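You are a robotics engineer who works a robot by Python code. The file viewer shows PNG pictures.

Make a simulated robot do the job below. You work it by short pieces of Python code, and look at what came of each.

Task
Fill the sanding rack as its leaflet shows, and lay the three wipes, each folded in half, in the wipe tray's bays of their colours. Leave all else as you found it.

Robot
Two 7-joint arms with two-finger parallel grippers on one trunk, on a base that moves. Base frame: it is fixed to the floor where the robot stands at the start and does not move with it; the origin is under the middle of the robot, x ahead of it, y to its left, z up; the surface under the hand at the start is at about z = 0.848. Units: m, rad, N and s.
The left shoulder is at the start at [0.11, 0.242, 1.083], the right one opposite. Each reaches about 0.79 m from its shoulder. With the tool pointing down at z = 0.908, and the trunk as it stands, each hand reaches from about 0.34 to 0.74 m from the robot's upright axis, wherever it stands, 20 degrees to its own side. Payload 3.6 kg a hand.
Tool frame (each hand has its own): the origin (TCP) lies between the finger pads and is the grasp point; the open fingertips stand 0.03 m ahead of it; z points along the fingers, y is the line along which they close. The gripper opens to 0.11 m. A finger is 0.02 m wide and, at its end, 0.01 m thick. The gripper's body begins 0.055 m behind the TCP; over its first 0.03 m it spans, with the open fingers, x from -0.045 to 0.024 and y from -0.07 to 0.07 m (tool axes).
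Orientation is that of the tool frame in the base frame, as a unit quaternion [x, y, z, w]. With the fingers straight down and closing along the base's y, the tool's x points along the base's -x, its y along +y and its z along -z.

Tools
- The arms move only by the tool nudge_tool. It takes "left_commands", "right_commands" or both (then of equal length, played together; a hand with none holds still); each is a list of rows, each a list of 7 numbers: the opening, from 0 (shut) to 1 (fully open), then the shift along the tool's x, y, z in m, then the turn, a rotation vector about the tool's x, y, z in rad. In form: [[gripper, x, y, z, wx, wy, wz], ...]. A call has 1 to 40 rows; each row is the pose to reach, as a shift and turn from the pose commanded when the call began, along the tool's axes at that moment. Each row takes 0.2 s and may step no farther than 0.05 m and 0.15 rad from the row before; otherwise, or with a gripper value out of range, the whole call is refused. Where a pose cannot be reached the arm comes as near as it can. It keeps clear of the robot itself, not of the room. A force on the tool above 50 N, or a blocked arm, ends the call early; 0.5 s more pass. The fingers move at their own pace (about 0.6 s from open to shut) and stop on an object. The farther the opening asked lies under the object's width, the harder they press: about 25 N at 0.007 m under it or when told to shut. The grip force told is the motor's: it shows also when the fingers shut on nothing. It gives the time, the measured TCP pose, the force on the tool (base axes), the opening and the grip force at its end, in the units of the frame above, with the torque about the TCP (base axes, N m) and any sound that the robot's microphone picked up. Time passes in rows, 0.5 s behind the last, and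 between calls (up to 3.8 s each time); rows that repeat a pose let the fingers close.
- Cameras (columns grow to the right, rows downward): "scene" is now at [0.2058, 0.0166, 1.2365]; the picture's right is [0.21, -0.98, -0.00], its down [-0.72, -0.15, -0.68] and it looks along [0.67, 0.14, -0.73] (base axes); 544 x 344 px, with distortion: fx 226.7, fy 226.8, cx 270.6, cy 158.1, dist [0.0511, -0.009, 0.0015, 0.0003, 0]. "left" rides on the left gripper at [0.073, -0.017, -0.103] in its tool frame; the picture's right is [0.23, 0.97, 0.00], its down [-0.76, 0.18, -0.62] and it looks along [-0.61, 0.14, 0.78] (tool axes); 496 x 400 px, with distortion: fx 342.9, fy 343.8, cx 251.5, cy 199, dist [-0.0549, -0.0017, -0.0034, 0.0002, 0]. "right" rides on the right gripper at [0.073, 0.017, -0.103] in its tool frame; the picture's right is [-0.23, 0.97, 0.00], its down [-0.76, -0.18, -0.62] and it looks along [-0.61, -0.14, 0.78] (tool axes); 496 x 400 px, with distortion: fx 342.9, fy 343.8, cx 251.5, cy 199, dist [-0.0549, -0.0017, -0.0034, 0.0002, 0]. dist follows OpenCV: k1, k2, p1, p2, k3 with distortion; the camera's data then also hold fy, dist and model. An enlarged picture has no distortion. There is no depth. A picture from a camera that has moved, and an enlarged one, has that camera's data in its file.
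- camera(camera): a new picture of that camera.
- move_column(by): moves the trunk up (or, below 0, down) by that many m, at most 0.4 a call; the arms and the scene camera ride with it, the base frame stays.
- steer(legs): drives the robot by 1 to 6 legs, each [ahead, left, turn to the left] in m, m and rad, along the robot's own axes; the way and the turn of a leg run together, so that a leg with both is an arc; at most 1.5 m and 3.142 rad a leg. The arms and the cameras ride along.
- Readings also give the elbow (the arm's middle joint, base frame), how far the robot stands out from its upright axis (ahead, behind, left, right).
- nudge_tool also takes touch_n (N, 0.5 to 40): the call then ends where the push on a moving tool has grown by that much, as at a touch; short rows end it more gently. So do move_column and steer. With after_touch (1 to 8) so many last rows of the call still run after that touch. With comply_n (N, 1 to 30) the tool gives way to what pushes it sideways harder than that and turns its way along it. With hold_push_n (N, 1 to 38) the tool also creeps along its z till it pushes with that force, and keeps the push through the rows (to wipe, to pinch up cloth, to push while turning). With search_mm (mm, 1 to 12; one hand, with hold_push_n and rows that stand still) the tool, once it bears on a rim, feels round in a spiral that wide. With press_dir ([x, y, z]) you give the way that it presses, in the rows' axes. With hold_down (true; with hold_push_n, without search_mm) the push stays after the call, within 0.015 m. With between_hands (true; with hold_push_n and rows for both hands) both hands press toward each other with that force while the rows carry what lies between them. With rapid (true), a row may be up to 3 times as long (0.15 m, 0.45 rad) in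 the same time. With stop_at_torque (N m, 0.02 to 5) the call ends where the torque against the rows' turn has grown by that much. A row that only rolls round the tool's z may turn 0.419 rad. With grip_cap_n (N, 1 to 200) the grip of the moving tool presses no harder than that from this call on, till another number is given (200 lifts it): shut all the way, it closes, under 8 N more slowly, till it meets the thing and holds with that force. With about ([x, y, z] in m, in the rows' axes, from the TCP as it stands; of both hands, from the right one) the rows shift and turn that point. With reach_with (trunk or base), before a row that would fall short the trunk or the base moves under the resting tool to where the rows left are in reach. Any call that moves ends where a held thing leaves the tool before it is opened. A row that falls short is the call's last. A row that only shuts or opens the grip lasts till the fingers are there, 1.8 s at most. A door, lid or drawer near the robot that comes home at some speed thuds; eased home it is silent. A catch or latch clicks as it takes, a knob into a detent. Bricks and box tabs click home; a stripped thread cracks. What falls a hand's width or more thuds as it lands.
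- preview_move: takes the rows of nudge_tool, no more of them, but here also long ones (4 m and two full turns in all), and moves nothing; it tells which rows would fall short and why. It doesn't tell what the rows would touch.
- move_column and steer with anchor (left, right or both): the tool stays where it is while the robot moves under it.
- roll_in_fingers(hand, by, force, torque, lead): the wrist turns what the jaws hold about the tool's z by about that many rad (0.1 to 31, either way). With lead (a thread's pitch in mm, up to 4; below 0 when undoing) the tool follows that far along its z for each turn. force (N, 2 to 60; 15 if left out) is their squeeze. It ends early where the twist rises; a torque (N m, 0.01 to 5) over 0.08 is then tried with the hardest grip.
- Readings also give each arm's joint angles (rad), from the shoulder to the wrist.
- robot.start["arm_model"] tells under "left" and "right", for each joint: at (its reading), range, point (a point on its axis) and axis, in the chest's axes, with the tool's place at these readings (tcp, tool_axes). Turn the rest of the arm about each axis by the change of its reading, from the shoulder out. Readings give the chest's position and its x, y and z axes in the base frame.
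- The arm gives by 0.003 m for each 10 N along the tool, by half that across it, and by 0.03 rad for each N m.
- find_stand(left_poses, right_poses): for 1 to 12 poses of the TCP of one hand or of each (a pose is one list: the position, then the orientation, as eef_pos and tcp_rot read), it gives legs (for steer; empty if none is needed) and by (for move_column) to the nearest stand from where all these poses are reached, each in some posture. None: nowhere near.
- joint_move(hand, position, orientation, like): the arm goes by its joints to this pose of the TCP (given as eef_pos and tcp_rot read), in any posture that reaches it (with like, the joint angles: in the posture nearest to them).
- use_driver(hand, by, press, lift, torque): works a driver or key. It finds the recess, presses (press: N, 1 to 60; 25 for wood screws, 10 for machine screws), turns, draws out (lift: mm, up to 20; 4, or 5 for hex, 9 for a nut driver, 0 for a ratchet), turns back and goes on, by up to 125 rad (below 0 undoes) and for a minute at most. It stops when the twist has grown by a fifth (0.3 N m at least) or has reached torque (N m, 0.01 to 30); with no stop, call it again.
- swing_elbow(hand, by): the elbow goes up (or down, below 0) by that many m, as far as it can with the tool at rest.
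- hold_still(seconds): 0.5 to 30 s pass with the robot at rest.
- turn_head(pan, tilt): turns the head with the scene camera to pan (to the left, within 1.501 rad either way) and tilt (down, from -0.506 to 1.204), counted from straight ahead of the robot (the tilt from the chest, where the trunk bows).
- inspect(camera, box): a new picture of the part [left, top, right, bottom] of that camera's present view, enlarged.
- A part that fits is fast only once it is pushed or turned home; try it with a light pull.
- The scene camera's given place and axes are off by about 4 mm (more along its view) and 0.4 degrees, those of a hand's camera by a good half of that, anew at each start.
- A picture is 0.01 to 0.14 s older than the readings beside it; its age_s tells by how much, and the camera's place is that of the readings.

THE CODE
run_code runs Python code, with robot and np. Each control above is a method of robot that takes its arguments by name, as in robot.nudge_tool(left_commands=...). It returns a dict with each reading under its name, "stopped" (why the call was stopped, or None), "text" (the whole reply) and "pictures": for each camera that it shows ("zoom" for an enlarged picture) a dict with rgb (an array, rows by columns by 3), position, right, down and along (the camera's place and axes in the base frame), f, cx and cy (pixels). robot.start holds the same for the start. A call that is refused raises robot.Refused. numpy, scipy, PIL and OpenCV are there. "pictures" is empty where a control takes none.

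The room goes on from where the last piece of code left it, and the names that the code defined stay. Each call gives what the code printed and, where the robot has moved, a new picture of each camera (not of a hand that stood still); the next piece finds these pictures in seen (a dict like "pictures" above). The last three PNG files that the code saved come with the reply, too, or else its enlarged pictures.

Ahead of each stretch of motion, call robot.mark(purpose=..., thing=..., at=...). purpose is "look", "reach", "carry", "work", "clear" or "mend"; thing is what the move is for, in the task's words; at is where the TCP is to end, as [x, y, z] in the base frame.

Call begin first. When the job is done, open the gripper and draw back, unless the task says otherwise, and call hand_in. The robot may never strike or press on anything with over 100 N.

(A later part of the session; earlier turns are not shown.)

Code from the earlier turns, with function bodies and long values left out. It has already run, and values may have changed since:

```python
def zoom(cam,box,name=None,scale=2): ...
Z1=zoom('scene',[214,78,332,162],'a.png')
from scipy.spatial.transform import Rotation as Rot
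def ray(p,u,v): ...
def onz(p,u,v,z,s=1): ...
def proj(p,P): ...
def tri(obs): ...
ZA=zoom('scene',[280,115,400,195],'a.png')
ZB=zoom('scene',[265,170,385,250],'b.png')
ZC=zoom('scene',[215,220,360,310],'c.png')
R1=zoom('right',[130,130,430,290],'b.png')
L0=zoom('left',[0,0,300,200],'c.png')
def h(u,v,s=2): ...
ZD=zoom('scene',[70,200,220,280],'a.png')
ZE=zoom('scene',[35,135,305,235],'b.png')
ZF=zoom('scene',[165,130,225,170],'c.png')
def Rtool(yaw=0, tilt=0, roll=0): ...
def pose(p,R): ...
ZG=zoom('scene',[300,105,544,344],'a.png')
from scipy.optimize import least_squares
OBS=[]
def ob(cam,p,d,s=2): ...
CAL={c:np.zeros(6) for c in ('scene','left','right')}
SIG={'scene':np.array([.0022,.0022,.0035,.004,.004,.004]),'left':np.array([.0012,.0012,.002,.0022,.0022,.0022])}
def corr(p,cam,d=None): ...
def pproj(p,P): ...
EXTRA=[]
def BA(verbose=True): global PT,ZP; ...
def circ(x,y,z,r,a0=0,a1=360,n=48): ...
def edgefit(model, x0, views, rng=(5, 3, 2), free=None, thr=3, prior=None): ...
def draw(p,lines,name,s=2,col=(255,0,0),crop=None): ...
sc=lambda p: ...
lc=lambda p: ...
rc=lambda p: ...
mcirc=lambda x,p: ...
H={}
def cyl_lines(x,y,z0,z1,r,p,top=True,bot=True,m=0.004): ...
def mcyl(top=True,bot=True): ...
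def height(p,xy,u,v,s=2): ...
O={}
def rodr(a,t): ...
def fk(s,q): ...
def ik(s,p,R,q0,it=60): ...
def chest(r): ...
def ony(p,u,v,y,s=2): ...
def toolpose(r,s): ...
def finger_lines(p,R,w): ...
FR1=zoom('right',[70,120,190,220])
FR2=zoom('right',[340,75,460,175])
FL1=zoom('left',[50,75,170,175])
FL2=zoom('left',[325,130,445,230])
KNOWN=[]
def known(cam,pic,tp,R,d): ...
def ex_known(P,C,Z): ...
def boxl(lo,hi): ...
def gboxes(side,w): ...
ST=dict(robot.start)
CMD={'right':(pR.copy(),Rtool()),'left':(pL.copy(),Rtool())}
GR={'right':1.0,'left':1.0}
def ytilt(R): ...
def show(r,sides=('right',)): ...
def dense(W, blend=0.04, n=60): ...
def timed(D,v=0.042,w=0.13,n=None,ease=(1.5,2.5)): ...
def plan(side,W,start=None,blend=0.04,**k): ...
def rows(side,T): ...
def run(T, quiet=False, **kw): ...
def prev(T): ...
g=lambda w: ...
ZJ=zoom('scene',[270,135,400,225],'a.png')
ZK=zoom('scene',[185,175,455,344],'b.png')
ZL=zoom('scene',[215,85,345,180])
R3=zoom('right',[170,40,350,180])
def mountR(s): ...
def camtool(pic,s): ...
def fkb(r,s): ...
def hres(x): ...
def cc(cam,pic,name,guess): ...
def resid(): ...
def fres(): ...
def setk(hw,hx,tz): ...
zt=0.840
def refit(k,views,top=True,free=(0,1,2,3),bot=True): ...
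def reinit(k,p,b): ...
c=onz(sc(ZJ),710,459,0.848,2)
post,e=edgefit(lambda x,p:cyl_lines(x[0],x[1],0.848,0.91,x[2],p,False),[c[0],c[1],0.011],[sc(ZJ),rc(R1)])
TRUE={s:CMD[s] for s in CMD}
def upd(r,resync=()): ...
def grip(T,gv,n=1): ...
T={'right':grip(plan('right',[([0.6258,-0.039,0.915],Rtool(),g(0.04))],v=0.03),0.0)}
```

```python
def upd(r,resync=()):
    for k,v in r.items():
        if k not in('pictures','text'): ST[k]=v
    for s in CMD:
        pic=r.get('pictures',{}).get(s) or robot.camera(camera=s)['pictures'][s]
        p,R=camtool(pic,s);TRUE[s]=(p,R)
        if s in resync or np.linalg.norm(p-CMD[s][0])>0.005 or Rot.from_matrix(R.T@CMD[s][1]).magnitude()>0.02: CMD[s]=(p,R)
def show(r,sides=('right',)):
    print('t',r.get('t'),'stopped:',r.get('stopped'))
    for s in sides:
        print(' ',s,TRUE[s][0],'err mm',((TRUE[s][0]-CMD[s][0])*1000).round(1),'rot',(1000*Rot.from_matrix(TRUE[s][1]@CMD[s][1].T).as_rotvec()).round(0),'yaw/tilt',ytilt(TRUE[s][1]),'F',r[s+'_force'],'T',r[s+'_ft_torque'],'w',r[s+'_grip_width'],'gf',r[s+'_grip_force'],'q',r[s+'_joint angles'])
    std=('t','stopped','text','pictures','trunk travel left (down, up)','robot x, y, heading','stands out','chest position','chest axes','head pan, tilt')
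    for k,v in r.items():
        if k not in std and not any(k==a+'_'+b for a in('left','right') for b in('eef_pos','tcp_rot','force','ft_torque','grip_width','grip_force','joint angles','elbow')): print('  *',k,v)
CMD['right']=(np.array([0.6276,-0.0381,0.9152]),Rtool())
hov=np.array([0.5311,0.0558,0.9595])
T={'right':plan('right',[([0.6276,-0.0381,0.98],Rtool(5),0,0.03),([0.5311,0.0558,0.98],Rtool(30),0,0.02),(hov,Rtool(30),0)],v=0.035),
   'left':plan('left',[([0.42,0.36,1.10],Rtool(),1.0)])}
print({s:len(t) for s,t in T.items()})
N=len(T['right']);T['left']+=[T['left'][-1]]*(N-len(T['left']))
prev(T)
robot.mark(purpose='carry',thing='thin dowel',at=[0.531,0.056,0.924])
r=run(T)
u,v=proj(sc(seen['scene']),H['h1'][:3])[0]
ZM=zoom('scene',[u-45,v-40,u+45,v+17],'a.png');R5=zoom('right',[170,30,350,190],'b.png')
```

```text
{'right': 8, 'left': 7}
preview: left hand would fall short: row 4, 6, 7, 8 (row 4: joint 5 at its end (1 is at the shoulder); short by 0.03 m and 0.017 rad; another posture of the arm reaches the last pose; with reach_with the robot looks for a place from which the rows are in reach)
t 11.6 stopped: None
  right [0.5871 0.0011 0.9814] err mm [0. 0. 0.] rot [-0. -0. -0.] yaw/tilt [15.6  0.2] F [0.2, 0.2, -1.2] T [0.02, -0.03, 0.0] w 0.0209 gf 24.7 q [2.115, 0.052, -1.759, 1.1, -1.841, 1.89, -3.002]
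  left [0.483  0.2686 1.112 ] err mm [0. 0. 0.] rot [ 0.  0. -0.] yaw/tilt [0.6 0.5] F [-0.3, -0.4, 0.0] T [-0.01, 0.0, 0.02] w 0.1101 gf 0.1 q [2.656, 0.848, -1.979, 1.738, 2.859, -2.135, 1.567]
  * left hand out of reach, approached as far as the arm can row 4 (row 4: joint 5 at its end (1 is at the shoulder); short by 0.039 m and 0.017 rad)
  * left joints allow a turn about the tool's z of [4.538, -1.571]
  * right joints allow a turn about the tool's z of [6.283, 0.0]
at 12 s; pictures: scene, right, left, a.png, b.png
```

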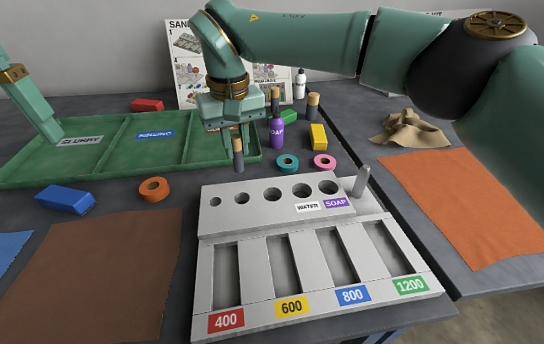

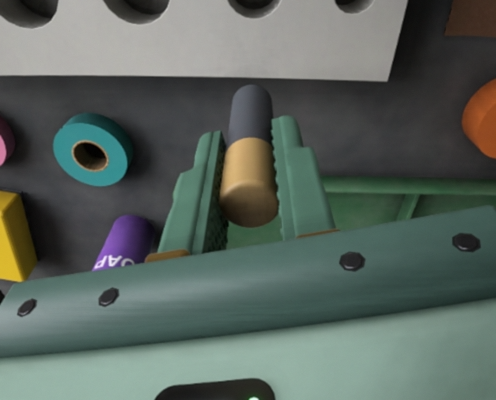

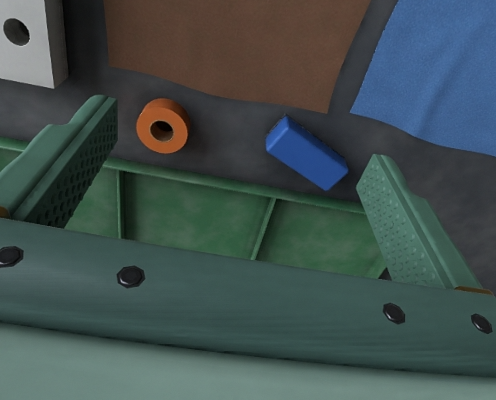

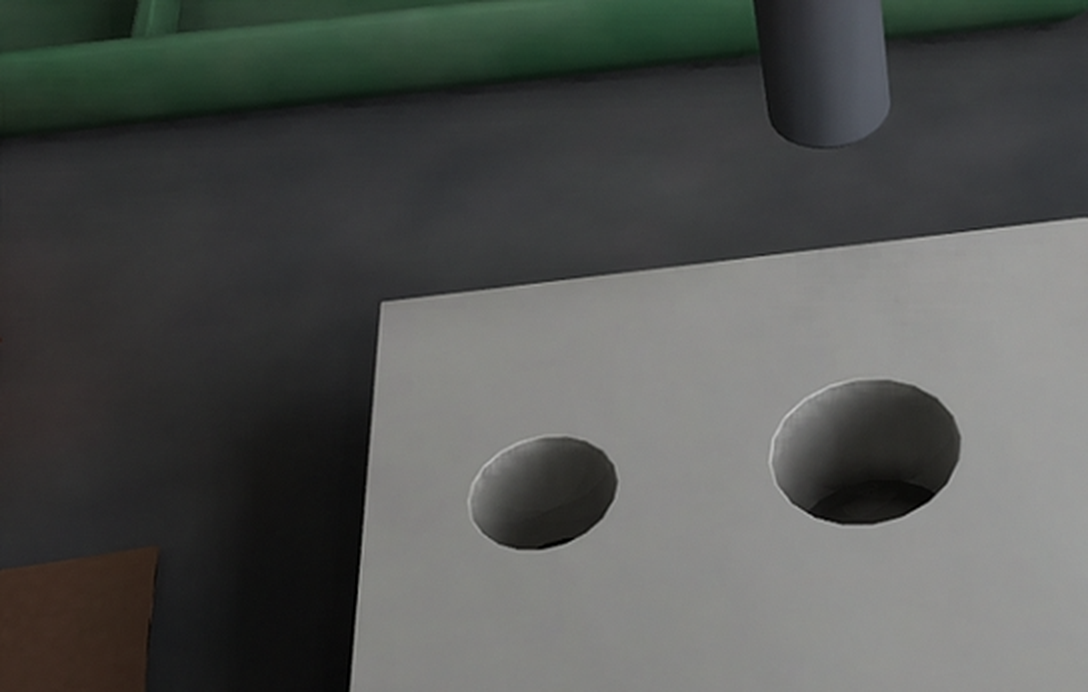

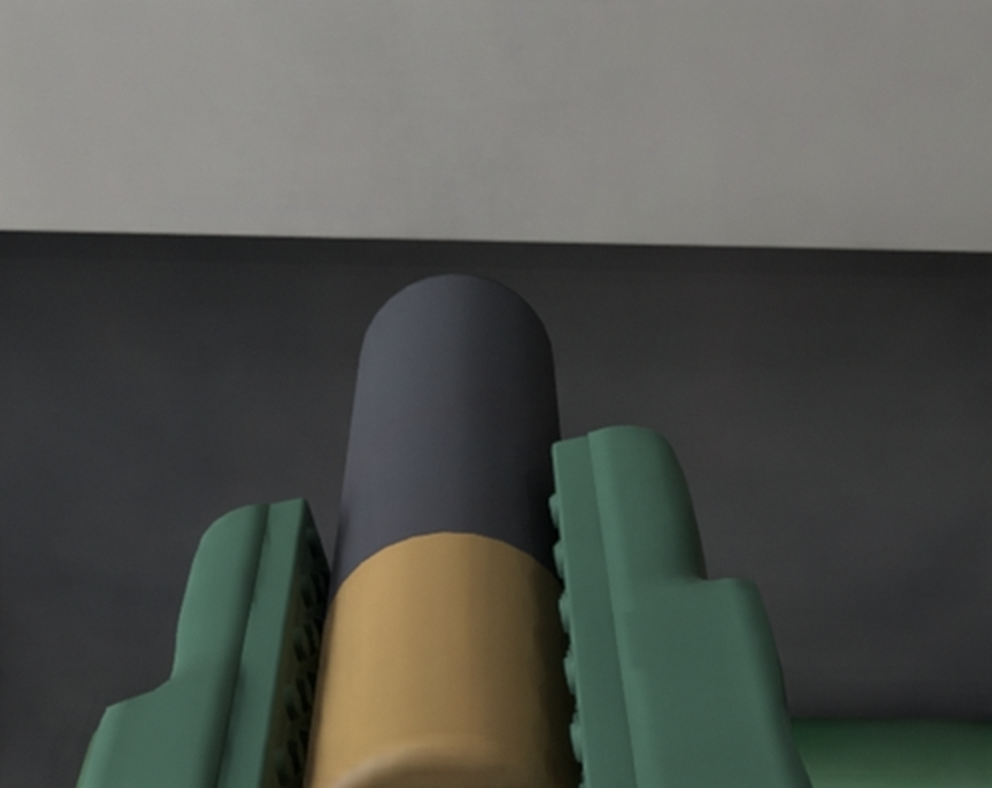

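```python
def cylax(c,a,r,z0,z1,p,bot=True,m=0.004,rb=0.0012):
    # silhouette of a cylinder with bottom centre c, axis a; part z0..z1 along the axis
    a=a/np.linalg.norm(a);d=p['position']-c;d=d-a*(d@a);D=np.linalg.norm(d);e1=d/D;e2=np.cross(a,e1);b=np.arccos(min(r/D,1))
    L=[c+r*(np.cos(b)*e1+s*np.sin(b)*e2)+np.linspace(z0,z1,14)[:,None]*a for s in(-1,1)]
    if bot:
        t=np.linspace(-b*0.85,b*0.85,16)[:,None];L.append(c+0.3*rb*a+(r-0.3*rb)*(np.cos(t)*e1+np.sin(t)*e2))
    return L
def heldfit(side,r,c0,views,spans,a0=(0,0,1),sig_a=0.01,sig_z=0.0007):
    def m(x,p):
        i=[id(v) for v in views].index(id(p));return cylax(x[:3],np.array([x[3],x[4],1]),r,*spans[i],p)
    x,e=edgefit(m,[*c0,a0[0],a0[1]],views,rng=(14,8,4,2),prior=lambda x:np.array([(x[3]-a0[0])/sig_a,(x[4]-a0[1])/sig_a,(x[2]-c0[2])/sig_z]))
    return x,e,m
p,R=TRUE['right']
u,v=proj(sc(seen['scene']),p-[0,0,0.055])[0]
ZN=zoom('scene',[u-45,v-28,u+45,v+29])
vs=[sc(ZN),rc(R5)]
x,e,m=heldfit('right',0.011,p+R@[0.002,0,0.0756],vs,[(0.004,0.04),(0.004,0.035)])
print(x,e,'in tool',R.T@(x[:3]-p))
draw(vs[0],m(x,vs[0]),'a.png');draw(vs[1],m(x,vs[1]),'b.png')
R6=zoom('right',[150,0,450,130]);q=rc(R6)
for k in('h1','h2'): print(k,H[k],edgefit(mcirc,H[k],[q],free=[0,1]))
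draw(q,[circ(*H[k]) for k in H]+[PT['top_BL']],'c.png')
for yaw in (30,45,60,75):
    prev({'right':plan('right',[([0.5311,0.0558,0.98],Rtool(yaw),0,0.02),(hov,Rtool(yaw),0)],v=0.035)})
```

```text
[ 0.5865  0.0008  0.9061  0.0039 -0.0078] 0.700779348367843 in tool [0.0006 0.0001 0.0753]
h1 [0.5294 0.0548 0.877  0.0122] (array([0.5317, 0.054 , 0.877 , 0.0122]), 0.16455470771538835)
h2 [ 0.5304 -0.0002  0.877   0.0161] (array([ 0.5328, -0.0007,  0.877 ,  0.0161]), 0.14486390358038062)
preview: every row is in reach
preview: right hand would fall short: row 2, 3, 4, 5, 6, 7 (row 2: joint 7 at its end (1 is at the shoulder); short by 0.013 m and 0.087 rad; another posture of the arm reaches the last pose; with reach_with the robot looks for a place from which the rows are in reach)
preview: right hand would fall short: row 2, 3, 4, 5, 6, 7, 8, 9 (row 2: joint 7 at its end (1 is at the shoulder); short by 0.01 m and 0.105 rad; another posture of the arm reaches the last pose; with reach_with the robot looks for a place from which the rows are in reach)
preview: right hand would fall short: row 2, 3, 4, 5, 6, 7, 8, 9, 10, 11 (row 2: joint 7 at its end (1 is at the shoulder); short by 0.009 m and 0.122 rad; another posture of the arm reaches the last pose; with reach_with the robot looks for a place from which the rows are in reach)
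at 12 s; pictures: scene, a.png, b.png, c.png
```

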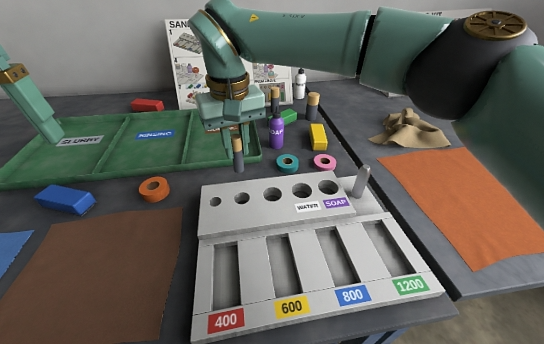

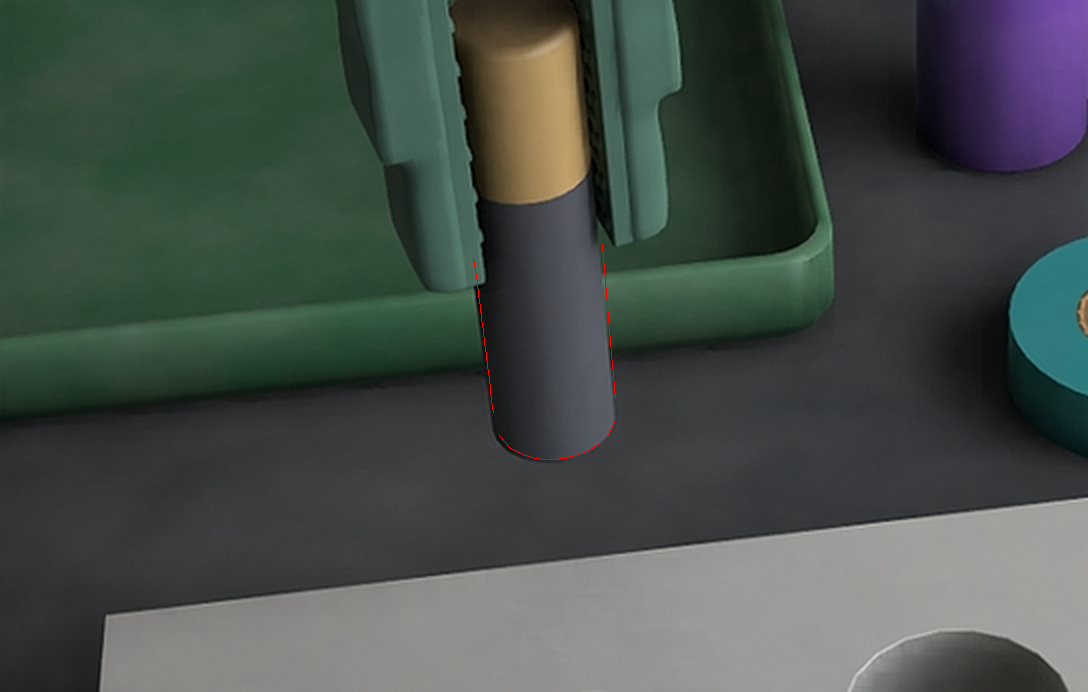

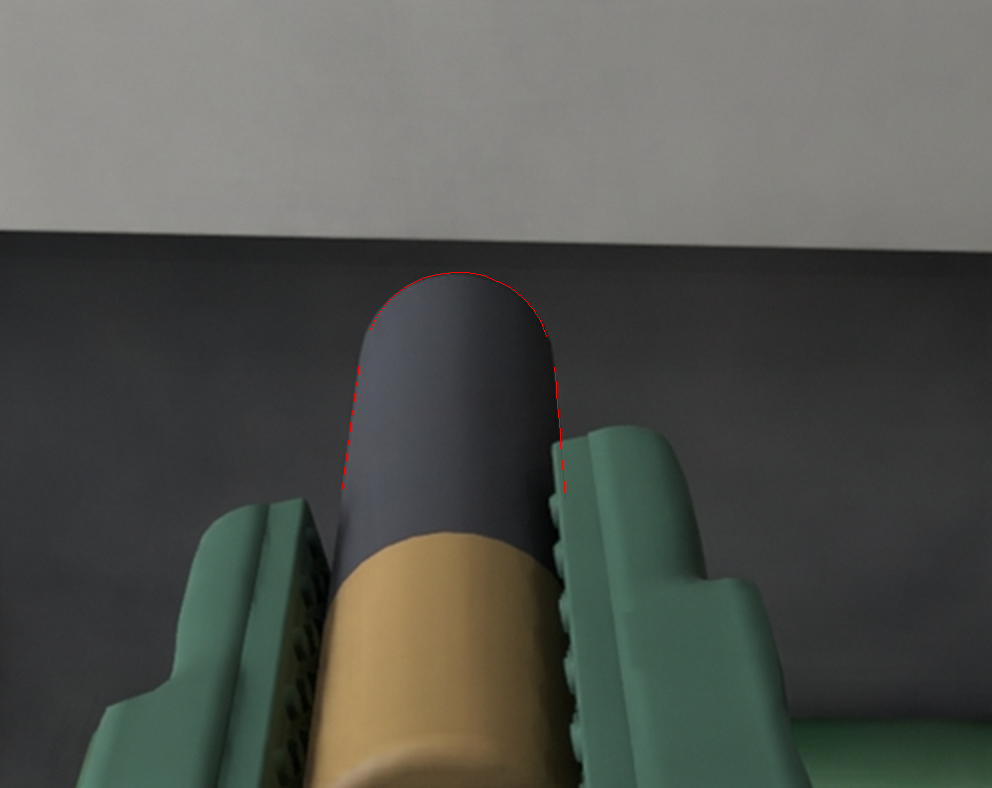

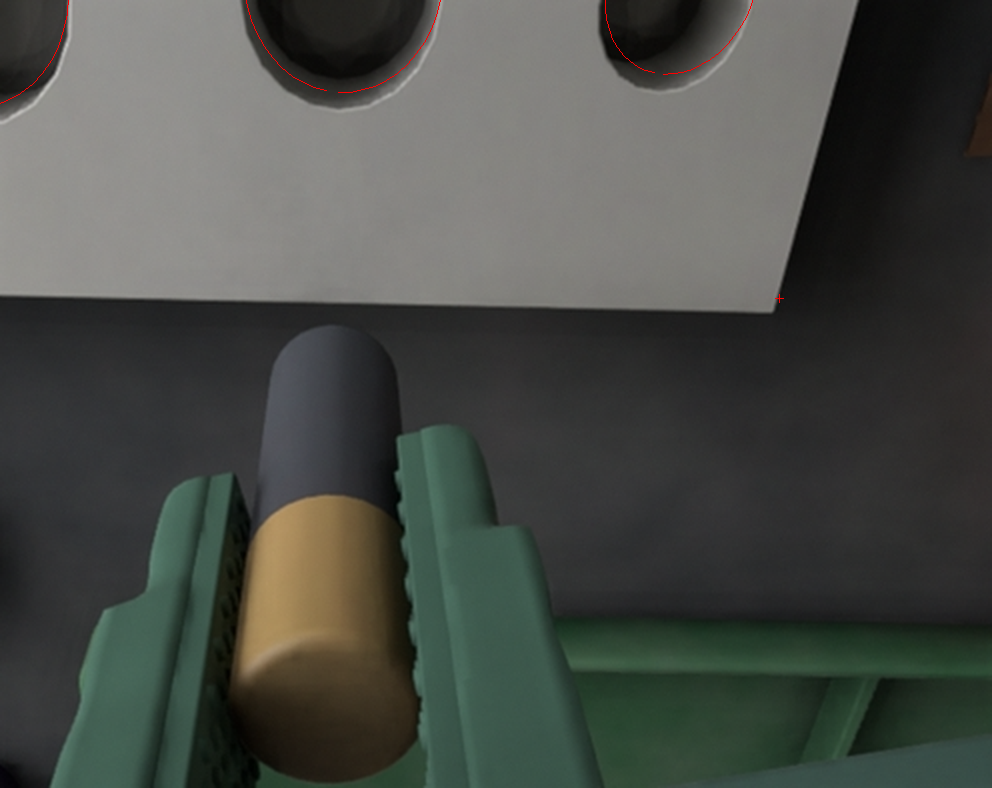

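```python
for k in('h1','h2'):
    x,e=edgefit(mcirc,H[k],[q],free=[0,1]);u,v=pproj(q,x[:3])[0];OBS.append(('right',R6,u,v,'top_'+k))
ob('right',R6,dict(top_BL=(773,312),tb_brFR=(965,156)))
R7=zoom('right',[30,90,160,200]);c=PT['teal'];print(cc('right',R7,'teal',[*c,0.0128]))
L3=zoom('left',[0,0,220,176],'a.png')
print(cc('left',L3,'top_h1',H['h1']))
BA();resid();print(fres().tolist())
for k in H: print(k,PT['top_'+k])
```

```text
(array([ 0.6542, -0.1246,  0.8596,  0.0135]), 0.44307369945566083)
(array([0.5311, 0.0554, 0.877 , 0.0122]), 0.054568751898456336)
scene [-1.9947 -1.4105  1.1442  2.2727  3.952  -1.3094] +- [0.8 0.9 0.4 1.6 1.5 0.8]
left [ 1.7499 -1.5821 -0.1119 -1.8028  1.5012 -0.1195] +- [0.5 0.5 0.6 2.2 2.  1.6]
right [ 0.7432 -0.0878 -5.3144 -4.0874 -7.4711  1.6868] +- [0.6 0.5 0.6 2.5 2.4 1.5]
{'top': np.float64(0.875686116615999), 'low': np.float64(0.8631165987881884), 'tb': np.float64(0.8403670491448053)} [0.0007 0.0007 0.0008]
rms 0.5811683379093182 [('left', 'top_h1', array([0. , 2.9])), ('right', 'top_BL', array([ 0.2, -2.3])), ('left', 'top_h1', array([-0.4, -1.9]))]
left top_BL [-0.4  0.8]; left tb_brFR [0.  0.6]; left orange [-0.1  0.1]; left tb_brFL [ 0.2 -0. ]; left tb_blFR [ 0.3 -0. ]; left tb_bb1 [0.1 0.1]; left tb_bb2 [ 0. -0.]; right top_wTL [-0.8  0.3]; right top_wBL [-0.2 -0. ]; right low_s2FR [ 0.4 -0.1]; right low_s3FL [-0.2 -0.3]; right low_s3FR [0.1 0.1]; right low_s3NL [-0.2 -0. ]; right low_s2FR [-0.1  0.6]; right low_s1FR [0.1 0.3]; right low_s3FL [-0.1  0.5]; right low_s3FR [0.2 0.7]; right top_FR [-0.3  0.1]; right top_wTR [-0.9  0.1]; right top_wBR [-0.1  0.2]; right top_sTL [-0.2  0.4]; right top_sTR [-0.2  0.1]; right top_sBL [-0.1  0.1]; right top_sBR [-0.1 -0. ]; right low_s4FL [-0.5 -0.1]; right low_s4NR [-0.3  0.2]; right low_s4NL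 [0.2 0.4]; right low_s3NR [-0.3  0.1]; right low_FR [ 0.1 -0.2]; right tb_y1 [0. 0.]; right tb_y2 [0.3 0. ]; right top_h3 [-0.1  0.4]; right top_h4 [-0.1  0.2]; right top_h5 [0.  0.2]; left top_h1 [0.  1.8]; right teal [0.9 0.1]; right pink [ 0.2 -0.3]; right top_h1 [ 0.2 -0.1]; right top_h2 [ 0.1 -0.3]; right top_BL [ 0.1 -1.2]; right tb_brFR [-0.1 -0.8]; right teal [-0.  -0.6]; left top_h1 [-0.2 -1.1]; 
[[0.7, -0.2], [1.0, 0.3], [0.1, 0.1], [0.1, -0.2], [0.1, -0.1], [0.4, -0.3], [-0.1, -0.3], [-0.2, -0.2]]
h1 [0.5318 0.0545 0.8755]
h2 [ 0.5327 -0.0007  0.8756]
h3 [ 0.5331 -0.0654  0.8757]
h4 [ 0.5341 -0.1304  0.8757]
h5 [ 0.5353 -0.1903  0.8757]
at 12 s; pictures: a.png
```

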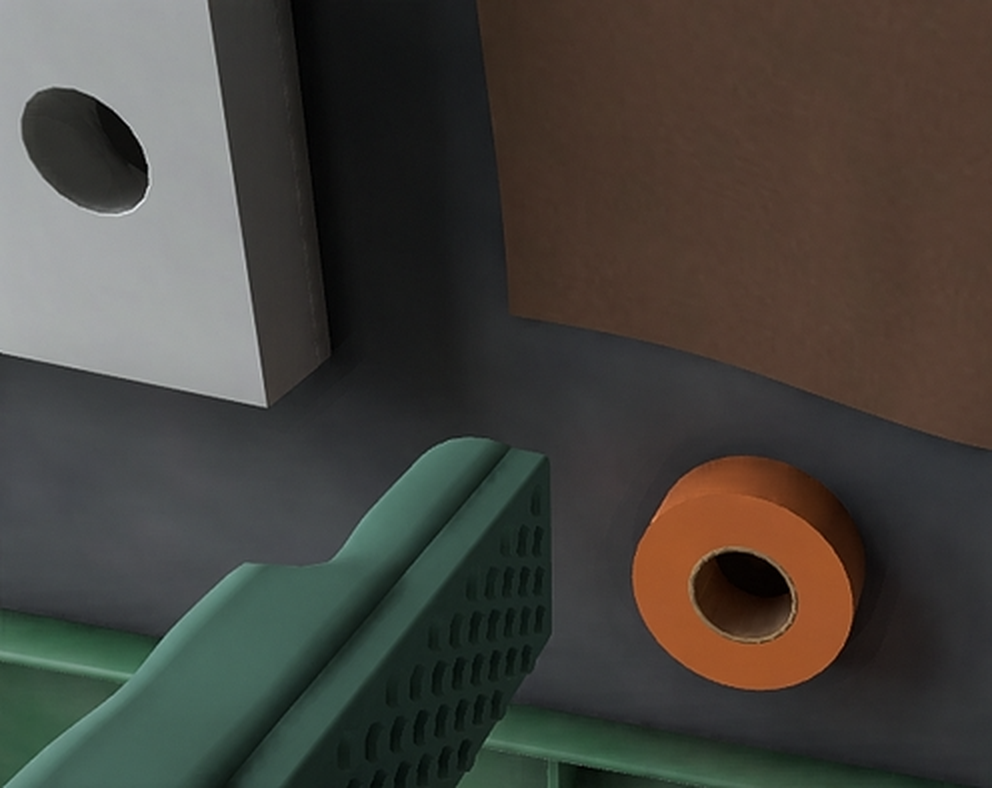

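```python
gkey=lambda c,p:(c,)+tuple(np.round(p['position'],4))
GD={}
GSIG={'scene':np.array([.0005]*3+[.001]*3),'left':np.array([.001]*3+[.002]*3)};GSIG['right']=GSIG['left']
def BA(verbose=True):
    global PT,ZP
    ids=sorted({o[4] for o in OBS}); cams=list(CAL); grp=sorted({gkey(o[0],o[1]) for o in OBS})
    P0=[]
    for k in ids:
        os_=[o for o in OBS if o[4]==k]; g_=k.split('_')[0]
        P0.append(PT[k] if k in PT else onz(os_[0][1],os_[0][2],os_[0][3],ZP[g_]) if g_ in ZP else tri([o[1:4] for o in os_])[0])
    gs=list(ZP);n0=18+len(gs);n=n0+6*len(grp)
    x0=np.r_[np.concatenate([CAL[c] for c in cams]),[ZP[g_] for g_ in gs],np.concatenate([GD.get(k,np.zeros(6)) for k in grp]),np.ravel(P0)]
    pics={}
    for o in OBS: pics.setdefault(id(o[1]),[]).append(o)
    def res(x):
        P=x[n:].reshape(-1,3);r=[]
        for os_ in pics.values():
            c,p=os_[0][:2];j=n0+6*grp.index(gkey(c,p))
            q=corr(p,c,x[6*cams.index(c):6*cams.index(c)+6]+x[j:j+6]);X=P[[ids.index(o[4]) for o in os_]]
            s=np.hypot(0.7,0.0003*q['f']/np.linalg.norm(X-q['position'],axis=1))
            r+=list(((pproj(q,X)-np.array([o[2:4] for o in os_]))/s[:,None]).ravel())
        for i,c in enumerate(cams): r+=list(x[6*i:6*i+6]/SIG[c])
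        for i,k in enumerate(grp): r+=list(x[n0+6*i:n0+6*i+6]/GSIG[k[0]])
        for i,k in enumerate(ids):
            g_=k.split('_')[0]
            if g_ in gs: r.append((P[i,2]-x[18+gs.index(g_)])/(0.0015 if g_=='tb' else 0.0003))
        for f in EXTRA: r+=list(f(dict(zip(ids,P)),{c:x[6*i:6*i+6] for i,c in enumerate(cams)},dict(zip(gs,x[18:n0]))))
        return np.array(r)
    s=least_squares(res,x0,loss='soft_l1',x_scale=0.001)
    for i,c in enumerate(cams): CAL[c]=s.x[6*i:6*i+6]
    for i,k in enumerate(grp): GD[k]=s.x[n0+6*i:n0+6*i+6]
    ZP=dict(zip(gs,s.x[18:n0]));PT=dict(zip(ids,s.x[n:].reshape(-1,3)))
    if verbose:
        for c in cams: print(c,(CAL[c]*1000).round(1))
        for k in grp: print(k[0],np.array(k[1:]),(GD[k]*1000).round(1))
        print(ZP,'rms',np.sqrt((s.fun[:2*len(OBS)]**2).mean()))
BA()
for k in H: H[k][:3]=PT['top_'+k];print(k,H[k])
def cg(p,c): return corr(p,c,CAL[c]+GD.get(gkey(c,p),0))
sc=lambda p:cg(p,'scene');lc=lambda p:cg(p,'left');rc=lambda p:cg(p,'right')
def ok(T):
    r=robot.preview_move(**{s+'_commands':rows(s,(t+[t[-1]]*40)[:min(40,max(len(t) for t in T.values()))]) for s,t in T.items()})
    if 'short' in r['text']: print('preview:',r['text']);return False
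    return True
def go(T,**k):
    if not ok(T): raise RuntimeError('not in reach; nothing moved')
    return run(T,**k)
```

```text
scene [-1.  -1.9  1.8  1.1  2.  -1. ]
left [ 1.8 -1.3  0.1  1.1  1.1 -0.2]
right [ 0.3  0.2 -4.6 -1.5 -2.5  0.4]
left [0.4092 0.2509 1.2143] [-0.1 -0.5 -0.3  0.9 -0.4  0.4]
left [0.4574 0.1704 1.2229] [-0.   0.7 -0.5 -0.3  0.8 -0.7]
right [ 0.3104 -0.1313  1.1219] [-0.7  0.6 -0.  -1.  -1.   0.8]
right [ 0.5122 -0.0018  1.0844] [ 0.  -0.8 -0.6  0.4 -0.7 -0.3]
right [ 0.5528 -0.0205  1.0791] [ 0.3 -0.1 -0.2 -0.3 -0.1 -0.1]
scene [0.1785 0.0478 1.2229] [ 0.2 -0.2 -0.1  0.4  0.3 -0.3]
scene [ 0.2122 -0.0129  1.2467] [-0.  -0.1  0.  -0.1 -0.5 -0.1]
scene [ 0.2192 -0.0001  1.2646] [-0.2  0.3  0.1 -0.2  0.3  0.3]
{'top': np.float64(0.876086601168212), 'low': np.float64(0.8624824688381405), 'tb': np.float64(0.8402685957514293)} rms 0.42364313788144836
h1 [0.5306 0.0544 0.8761 0.0122]
h2 [ 0.5318 -0.0005  0.876   0.0161]
h3 [ 0.5329 -0.0652  0.8761  0.0201]
h4 [ 0.5341 -0.13    0.8761  0.0218]
h5 [ 0.5352 -0.1899  0.8761  0.0218]
at 12 s; pictures: none, as the robot has not moved
```

```python
def tcp_for(foot,R,off): return np.array(foot)-R@np.array(off)
off=np.array([0.001,0.0001,0.0755]);Rp=Rtool(-5)
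hov=tcp_for([0.5306,0.0544,0.8805],Rp,off)
r=go({'right':plan('right',[(hov+[0,0,0.02],Rp,0,0.02),(hov,Rp,0)],v=0.035,ease=(1.5,3))})
def look_at(cam,P,half,name=None):
    pic=robot.camera(camera=cam)['pictures'][cam];u,v=pproj(corr(pic,cam),np.array(P,float))[0]
    Hh,Ww=pic['rgb'].shape[:2];hw=half;hh=half*Hh/Ww
    u=np.clip(u,hw,Ww-hw);v=np.clip(v,hh,Hh-hh)
    return zoom(cam,[u-hw,v-hh,u+hw,v+hh],name)
Za=look_at('scene',[0.53,0.04,0.89],46,'a.png');Ra=look_at('right',[0.53,0.054,0.885],70,'b.png')
```

```text
t 13.2 stopped: None
  right [0.5302 0.0538 0.956 ] err mm [-1.4 -0.5 -0. ] rot [-3.  1.  0.] yaw/tilt [-5.   0.2] F [0.0, 0.1, -0.6] T [0.0, 0.01, 0.04] w 0.0209 gf 24.9 q [2.044, -0.005, -1.674, 1.267, -1.923, 1.869, -2.395]
  * right joints allow a turn about the tool's z of [5.76, -0.524]
at 13 s; pictures: scene, right, a.png, b.png
```

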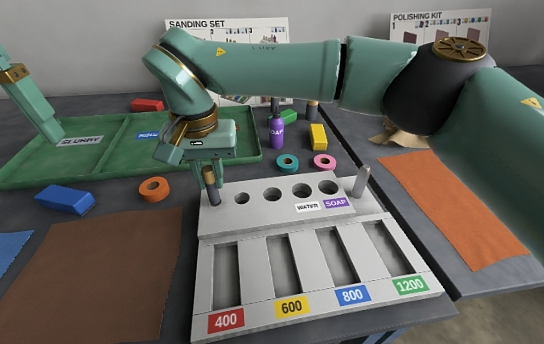

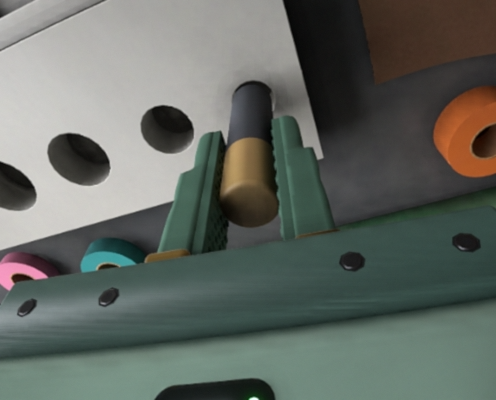

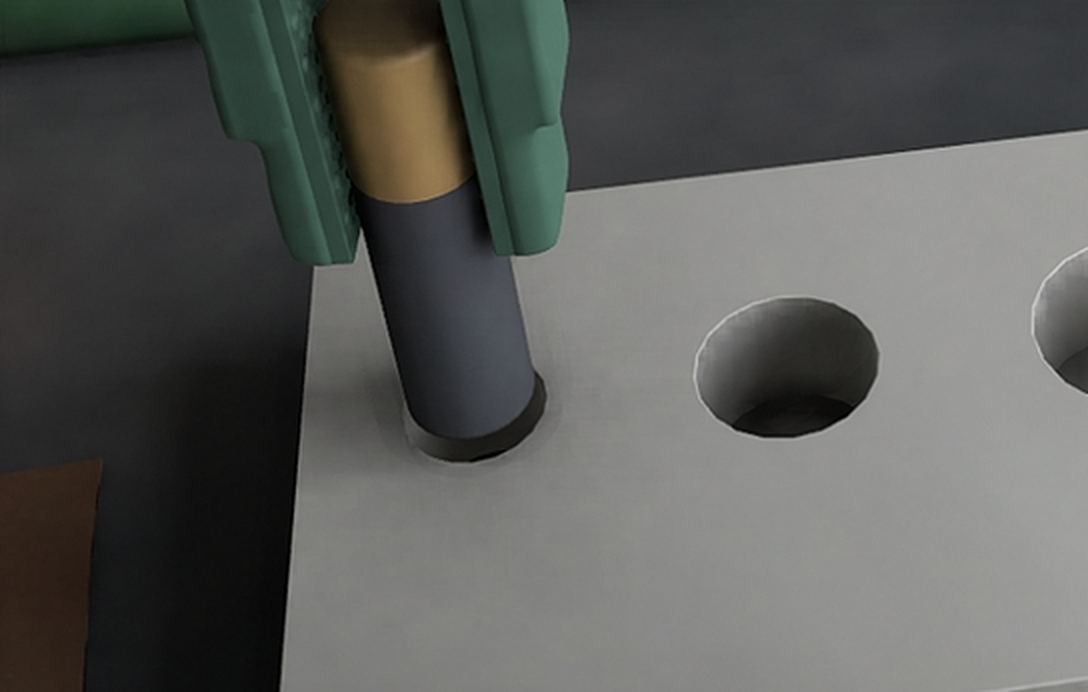

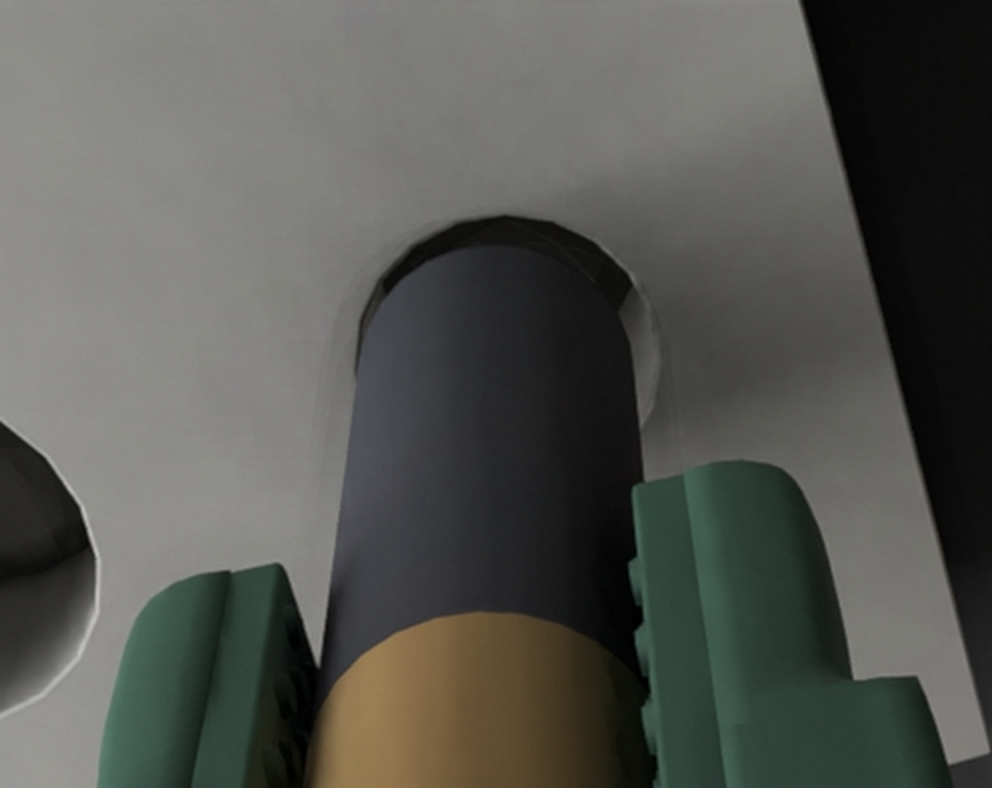

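```python
def arcs(c,r,p,half=80,n=24):
    d=p['position']-c;a=np.degrees(np.arctan2(d[1],d[0]));return [circ(c[0],c[1],c[2],r,a-half,a+half,n)]
def align(foot,r,hole,views,spans,name=('a.png','b.png'),hr=(5,3,2)):
    # returns hole centre minus foot centre, from each picture's own geometry
    A=[];b=[];out=[]
    for p,sp,nm in zip(views,spans,name):
        ppm=p['f']/np.linalg.norm(p['position']-hole[:3])/1000
        xf,e1=edgefit(lambda x,p:cylax(np.array([x[0],x[1],foot[2]]),np.array([0,0,1.]),r,*sp,p),foot[:2],[p],rng=(2*ppm,ppm,2))
        xh,e2=edgefit(lambda x,p:arcs(np.array([x[0],x[1],hole[2]]),hole[3],p),hole[:2],[p],rng=(1.2*ppm,0.7*ppm,2))
        F=np.r_[xf,foot[2]];d=F-p['position'];s=d[:2]/d[2]
        # true foot = F + t*(s,1)
        print('  view: foot',xf,'hole',xh,'diff mm',((xh-xf)*1000).round(1),'slope',s.round(2),round(e1,2),round(e2,2))
        A+=[[1,0,s[0]],[0,1,s[1]]];b+=list(xh-xf)
        if nm: draw(p,cylax(F,np.array([0,0,1.]),r,*sp,p)+arcs(np.r_[xh,hole[2]],hole[3],p),nm)
    A=np.array(A+[[0,0,0.3]]);b=np.array(b+[0]);x=np.linalg.lstsq(A,b,rcond=None)[0]
    print('  shift mm',(x[:2]*1000).round(1),'foot z',round(foot[2]+x[2],4));return x
p,R=TRUE['right']
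x=align(p+R@off,0.011,H['h1'],[sc(Za),rc(Ra)],[(0.003,0.035),(0.003,0.025)])
```

```text
view: foot [0.5302 0.0543] hole [0.5304 0.0543] diff mm [0.2 0.1] slope [-0.86 -0.18] 0.24 0.21
  view: foot [0.5297 0.0538] hole [0.5309 0.0542] diff mm [1.2 0.4] slope [-0.4   0.14] 0.25 0.38
  shift mm [1.4 0.3] foot z 0.8816
at 13 s; pictures: a.png, b.png
```

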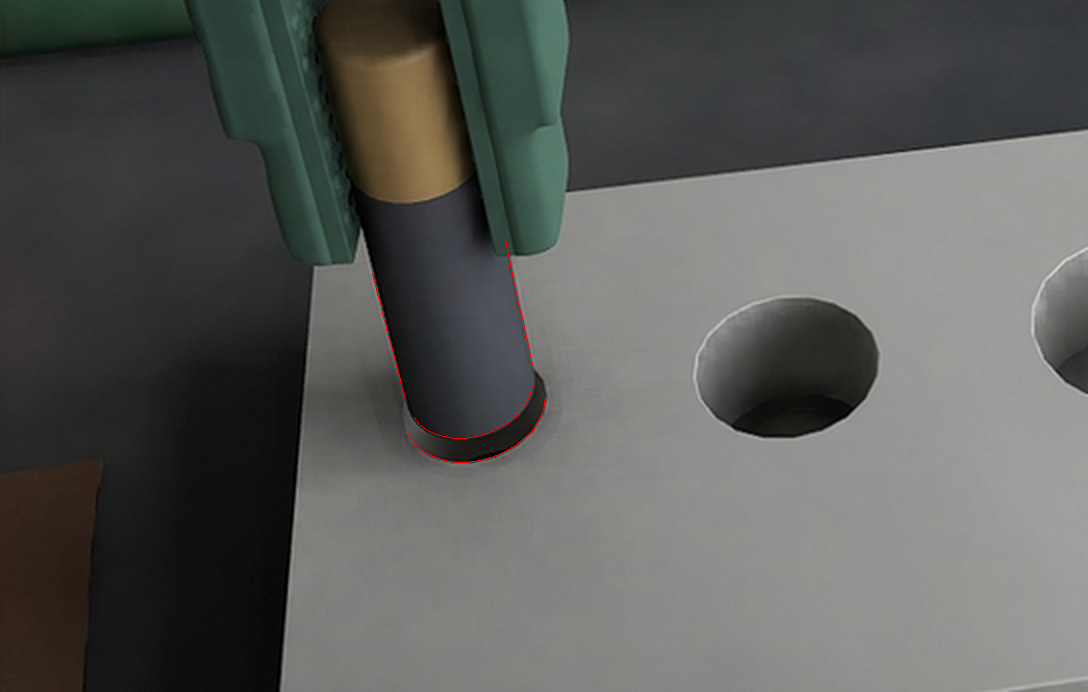

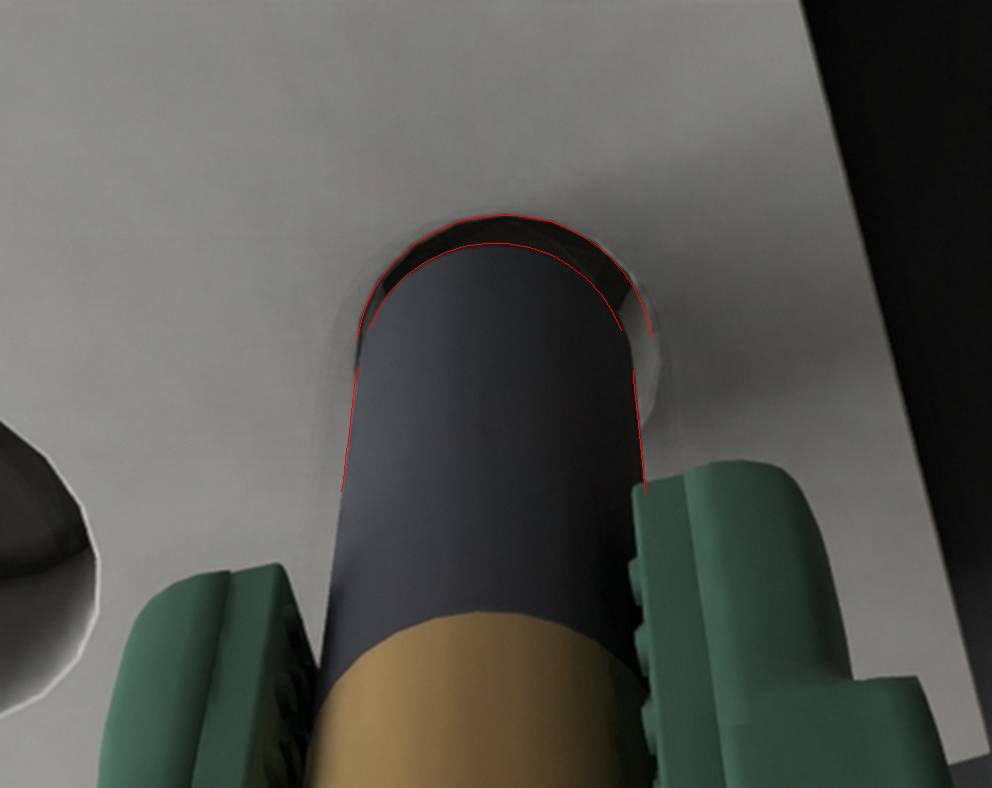

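```python
def insert(side,shift,depth,touch=6,step=0.005,**k):
    p0,R0=CMD[side];sh=np.r_[shift[:2],0];n=int(np.ceil(depth/step))
    T=[(p0+sh-[0,0,0.001],R0,GR[side])]+[(p0+sh-[0,0,0.001+(depth-0.001)*(i+1)/n],R0,GR[side]) for i in range(n)]
    return go({side:T},touch_n=touch,**k)
r=insert('right',[0.0011,0.0003],0.036)
print((TRUE['right'][0]+TRUE['right'][1]@off))
```

```text
t 15.9 stopped: stopped in row 9 (right hand): the force on the tool changed by as much as was asked; the commanded pose now lies on the row's line, as far along as the tool got
  right [0.533  0.0536 0.9226] err mm [0. 0. 0.] rot [ 0. -0. -0.] yaw/tilt [-5.   0.2] F [-1.1, 0.0, 2.2] T [-0.02, 0.01, -0.01] w 0.0209 gf 24.8 q [1.984, -0.005, -1.698, 1.274, -1.946, 1.81, -2.361]
  * right joints allow a turn about the tool's z of [5.76, -0.698]
  * stopped in row 9 (right hand) the force on the tool changed by as much as was asked; the commanded pose now lies on the row's line, as far along as the tool got
[0.532  0.0535 0.8471]
at 16 s; pictures: scene, right
```

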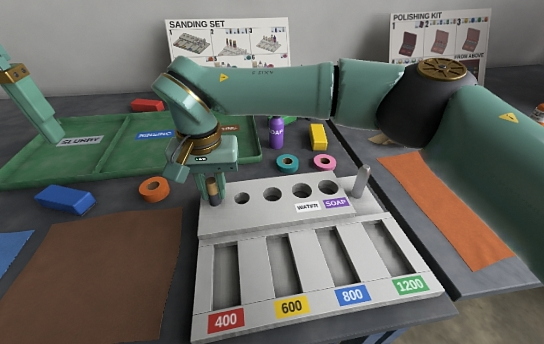

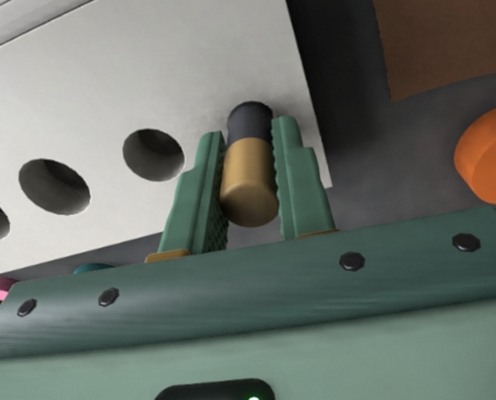

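```python
robot.mark(purpose='clear',thing='thin dowel',at=[0.533,0.054,1.022])
p0,R0_=CMD['right']
r=go({'right':[(p0,R0_,g(0.052))]})
r=robot.move_column(by=0.1);upd(r,resync=('left','right'));show(r,('left','right'))
print(r['chest position'],r['chest axes'],r['stands out'],r['trunk travel left (down, up)'],r['head pan, tilt'])
```

```text
t 16.4 stopped: None
  right [0.5315 0.0547 0.9231] err mm [-1.5  1.1  0.5] rot [0. 2. 1.] yaw/tilt [-4.9  0.2] F [-0.7, -0.1, -0.6] T [-0.01, 0.01, 0.02] w 0.052 gf 0.1 q [1.983, -0.005, -1.7, 1.276, -1.946, 1.81, -2.36]
  * left_mean force [0.38, 0.18, -0.19]
  * right_mean force [-0.23, 0.09, 0.57]
  * right joints allow a turn about the tool's z of [5.76, -0.698]
t 18.2 stopped: None
  left [0.4838 0.2679 1.2113] err mm [0. 0. 0.] rot [ 0. -0.  0.] yaw/tilt [0.6 0.7] F [-0.2, 0.1, 0.1] T [-0.02, 0.02, 0.01] w 0.1101 gf 0.1 q [2.517, 0.763, -2.03, 1.588, 2.822, -2.08, 1.442]
  right [0.5339 0.0539 1.0219] err mm [0. 0. 0.] rot [ 0. -0. -0.] yaw/tilt [-4.9  0.3] F [0.6, 0.5, 0.5] T [0.0, 0.02, 0.01] w 0.052 gf 0.0 q [1.967, -0.093, -1.906, 1.061, -1.67, 1.665, -2.487]
[0.0528, 0.0009, 1.1889] [[0.9891, -0.0001, -0.1474], [0.0, 1.0, -0.0002], [0.1474, 0.0002, 0.9891]] [0.591, 0.278, 0.515, 0.3] [-0.301, 0.462] [-0.15, 0.7]
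at 18 s; pictures: scene, right, left
```

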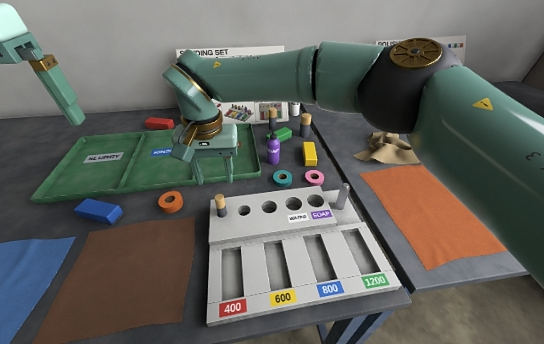

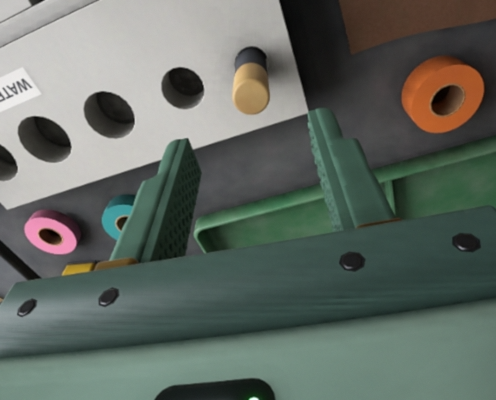

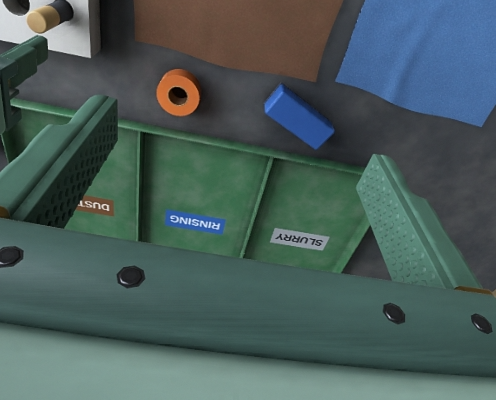

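```python
Rz=lambda d:Rot.from_euler('z',np.radians(d)).as_matrix()
def sd_cyl(c,r,z0,z1):
    def f(P):
        a=np.hypot(P[:,0]-c[0],P[:,1]-c[1])-r;b=np.maximum(z0-P[:,2],P[:,2]-z1)
        return np.minimum(np.maximum(a,b),0)+np.hypot(np.maximum(a,0),np.maximum(b,0))
    return f
def sd_box(c,hs,R=np.eye(3)):
    def f(P):
        q=np.abs((P-np.array(c))@R)-np.array(hs);return np.linalg.norm(np.maximum(q,0),axis=1)+np.minimum(q.max(1),0)
    return f
def sd_un(*fs): return lambda P:np.min([f(P) for f in fs],0)
def sd_bottle(c,z): return sd_un(sd_cyl(c,.021,z,z+.085),sd_cyl(c,.015,z,z+.093),sd_cyl(c,.012,z,z+.108),sd_cyl(c,.004,z,z+.128))
def sd_block(c,a,z=0.84): return sd_box([c[0],c[1],z+.015],[.05,.0205,.015],Rz(a))
a=onz(sc(Z1),987,662,zt,2); b=onz(sc(ZE),730,236,zt,2); tr=ony(sc(Z1),980,27,a[1]);tl=ony(sc(Z1),95,27,b[1]);print(a,b,tr,tl)
g1=onz(sc(ZA),206,546,zt,2);g2=onz(sc(ZA),467,523,zt,2)
print('green',[onz(sc(ZA),u,v,zt+0.029,2) for u,v in((215,476),(410,414),(473,453))],g1,g2)
print('red',[onz(sc(ZF),u,v,zt+0.029,2) for u,v in((250,318),(614,378),(710,306))])
print('blue',[onz(sc(ZD),u,v,zt+0.029,2) for u,v in((92,273),(212,191),(424,280),(308,368))])
print('yellow',[onz(sc(ZB),u,v,zt+0.029,2) for u,v in((722,91),(833,100),(879,280),(756,268))])
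print('tray',[onz(sc(ZE),u,v,zt+0.022,2) for u,v in((44,460),(316,233),(1004,228),(1040,445))])
print('dividers',[onz(sc(ZE),u,v,zt+0.018,2) for u,v in((393,455),(547,239),(716,451),(776,238))])
```

```text
[ 1.0008 -0.2199  0.84  ] [1.001  0.2004 0.84  ] [ 1.1593 -0.2199  1.1015] [1.1355 0.2004 1.1051]
green [array([ 0.8667, -0.102 ,  0.869 ]), array([ 0.9149, -0.1871,  0.869 ]), array([ 0.8841, -0.2055,  0.869 ])] [ 0.8618 -0.0998  0.84  ] [ 0.8784 -0.2055  0.84  ]
red [array([1.0296, 0.3635, 0.869 ]), array([0.9995, 0.2721, 0.869 ]), array([1.0361, 0.26  , 0.869 ])]
blue [array([0.6073, 0.4226, 0.869 ]), array([0.643 , 0.4086, 0.869 ]), array([0.6044, 0.3189, 0.869 ]), array([0.5706, 0.3345, 0.869 ])]
yellow [array([ 0.8069, -0.2307,  0.869 ]), array([ 0.8013, -0.2684,  0.869 ]), array([ 0.7029, -0.2493,  0.869 ]), array([ 0.7087, -0.2129,  0.869 ])]
tray [array([0.6707, 0.5572, 0.862 ]), array([0.9658, 0.5605, 0.862 ]), array([ 0.9761, -0.0544,  0.862 ]), array([ 0.6845, -0.0607,  0.862 ])]
dividers [array([0.6797, 0.3472, 0.858 ]), array([0.9622, 0.354 , 0.858 ]), array([0.6834, 0.1447, 0.858 ]), array([0.9643, 0.1501, 0.858 ])]
at 18 s; pictures: none, as the robot has not moved
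```

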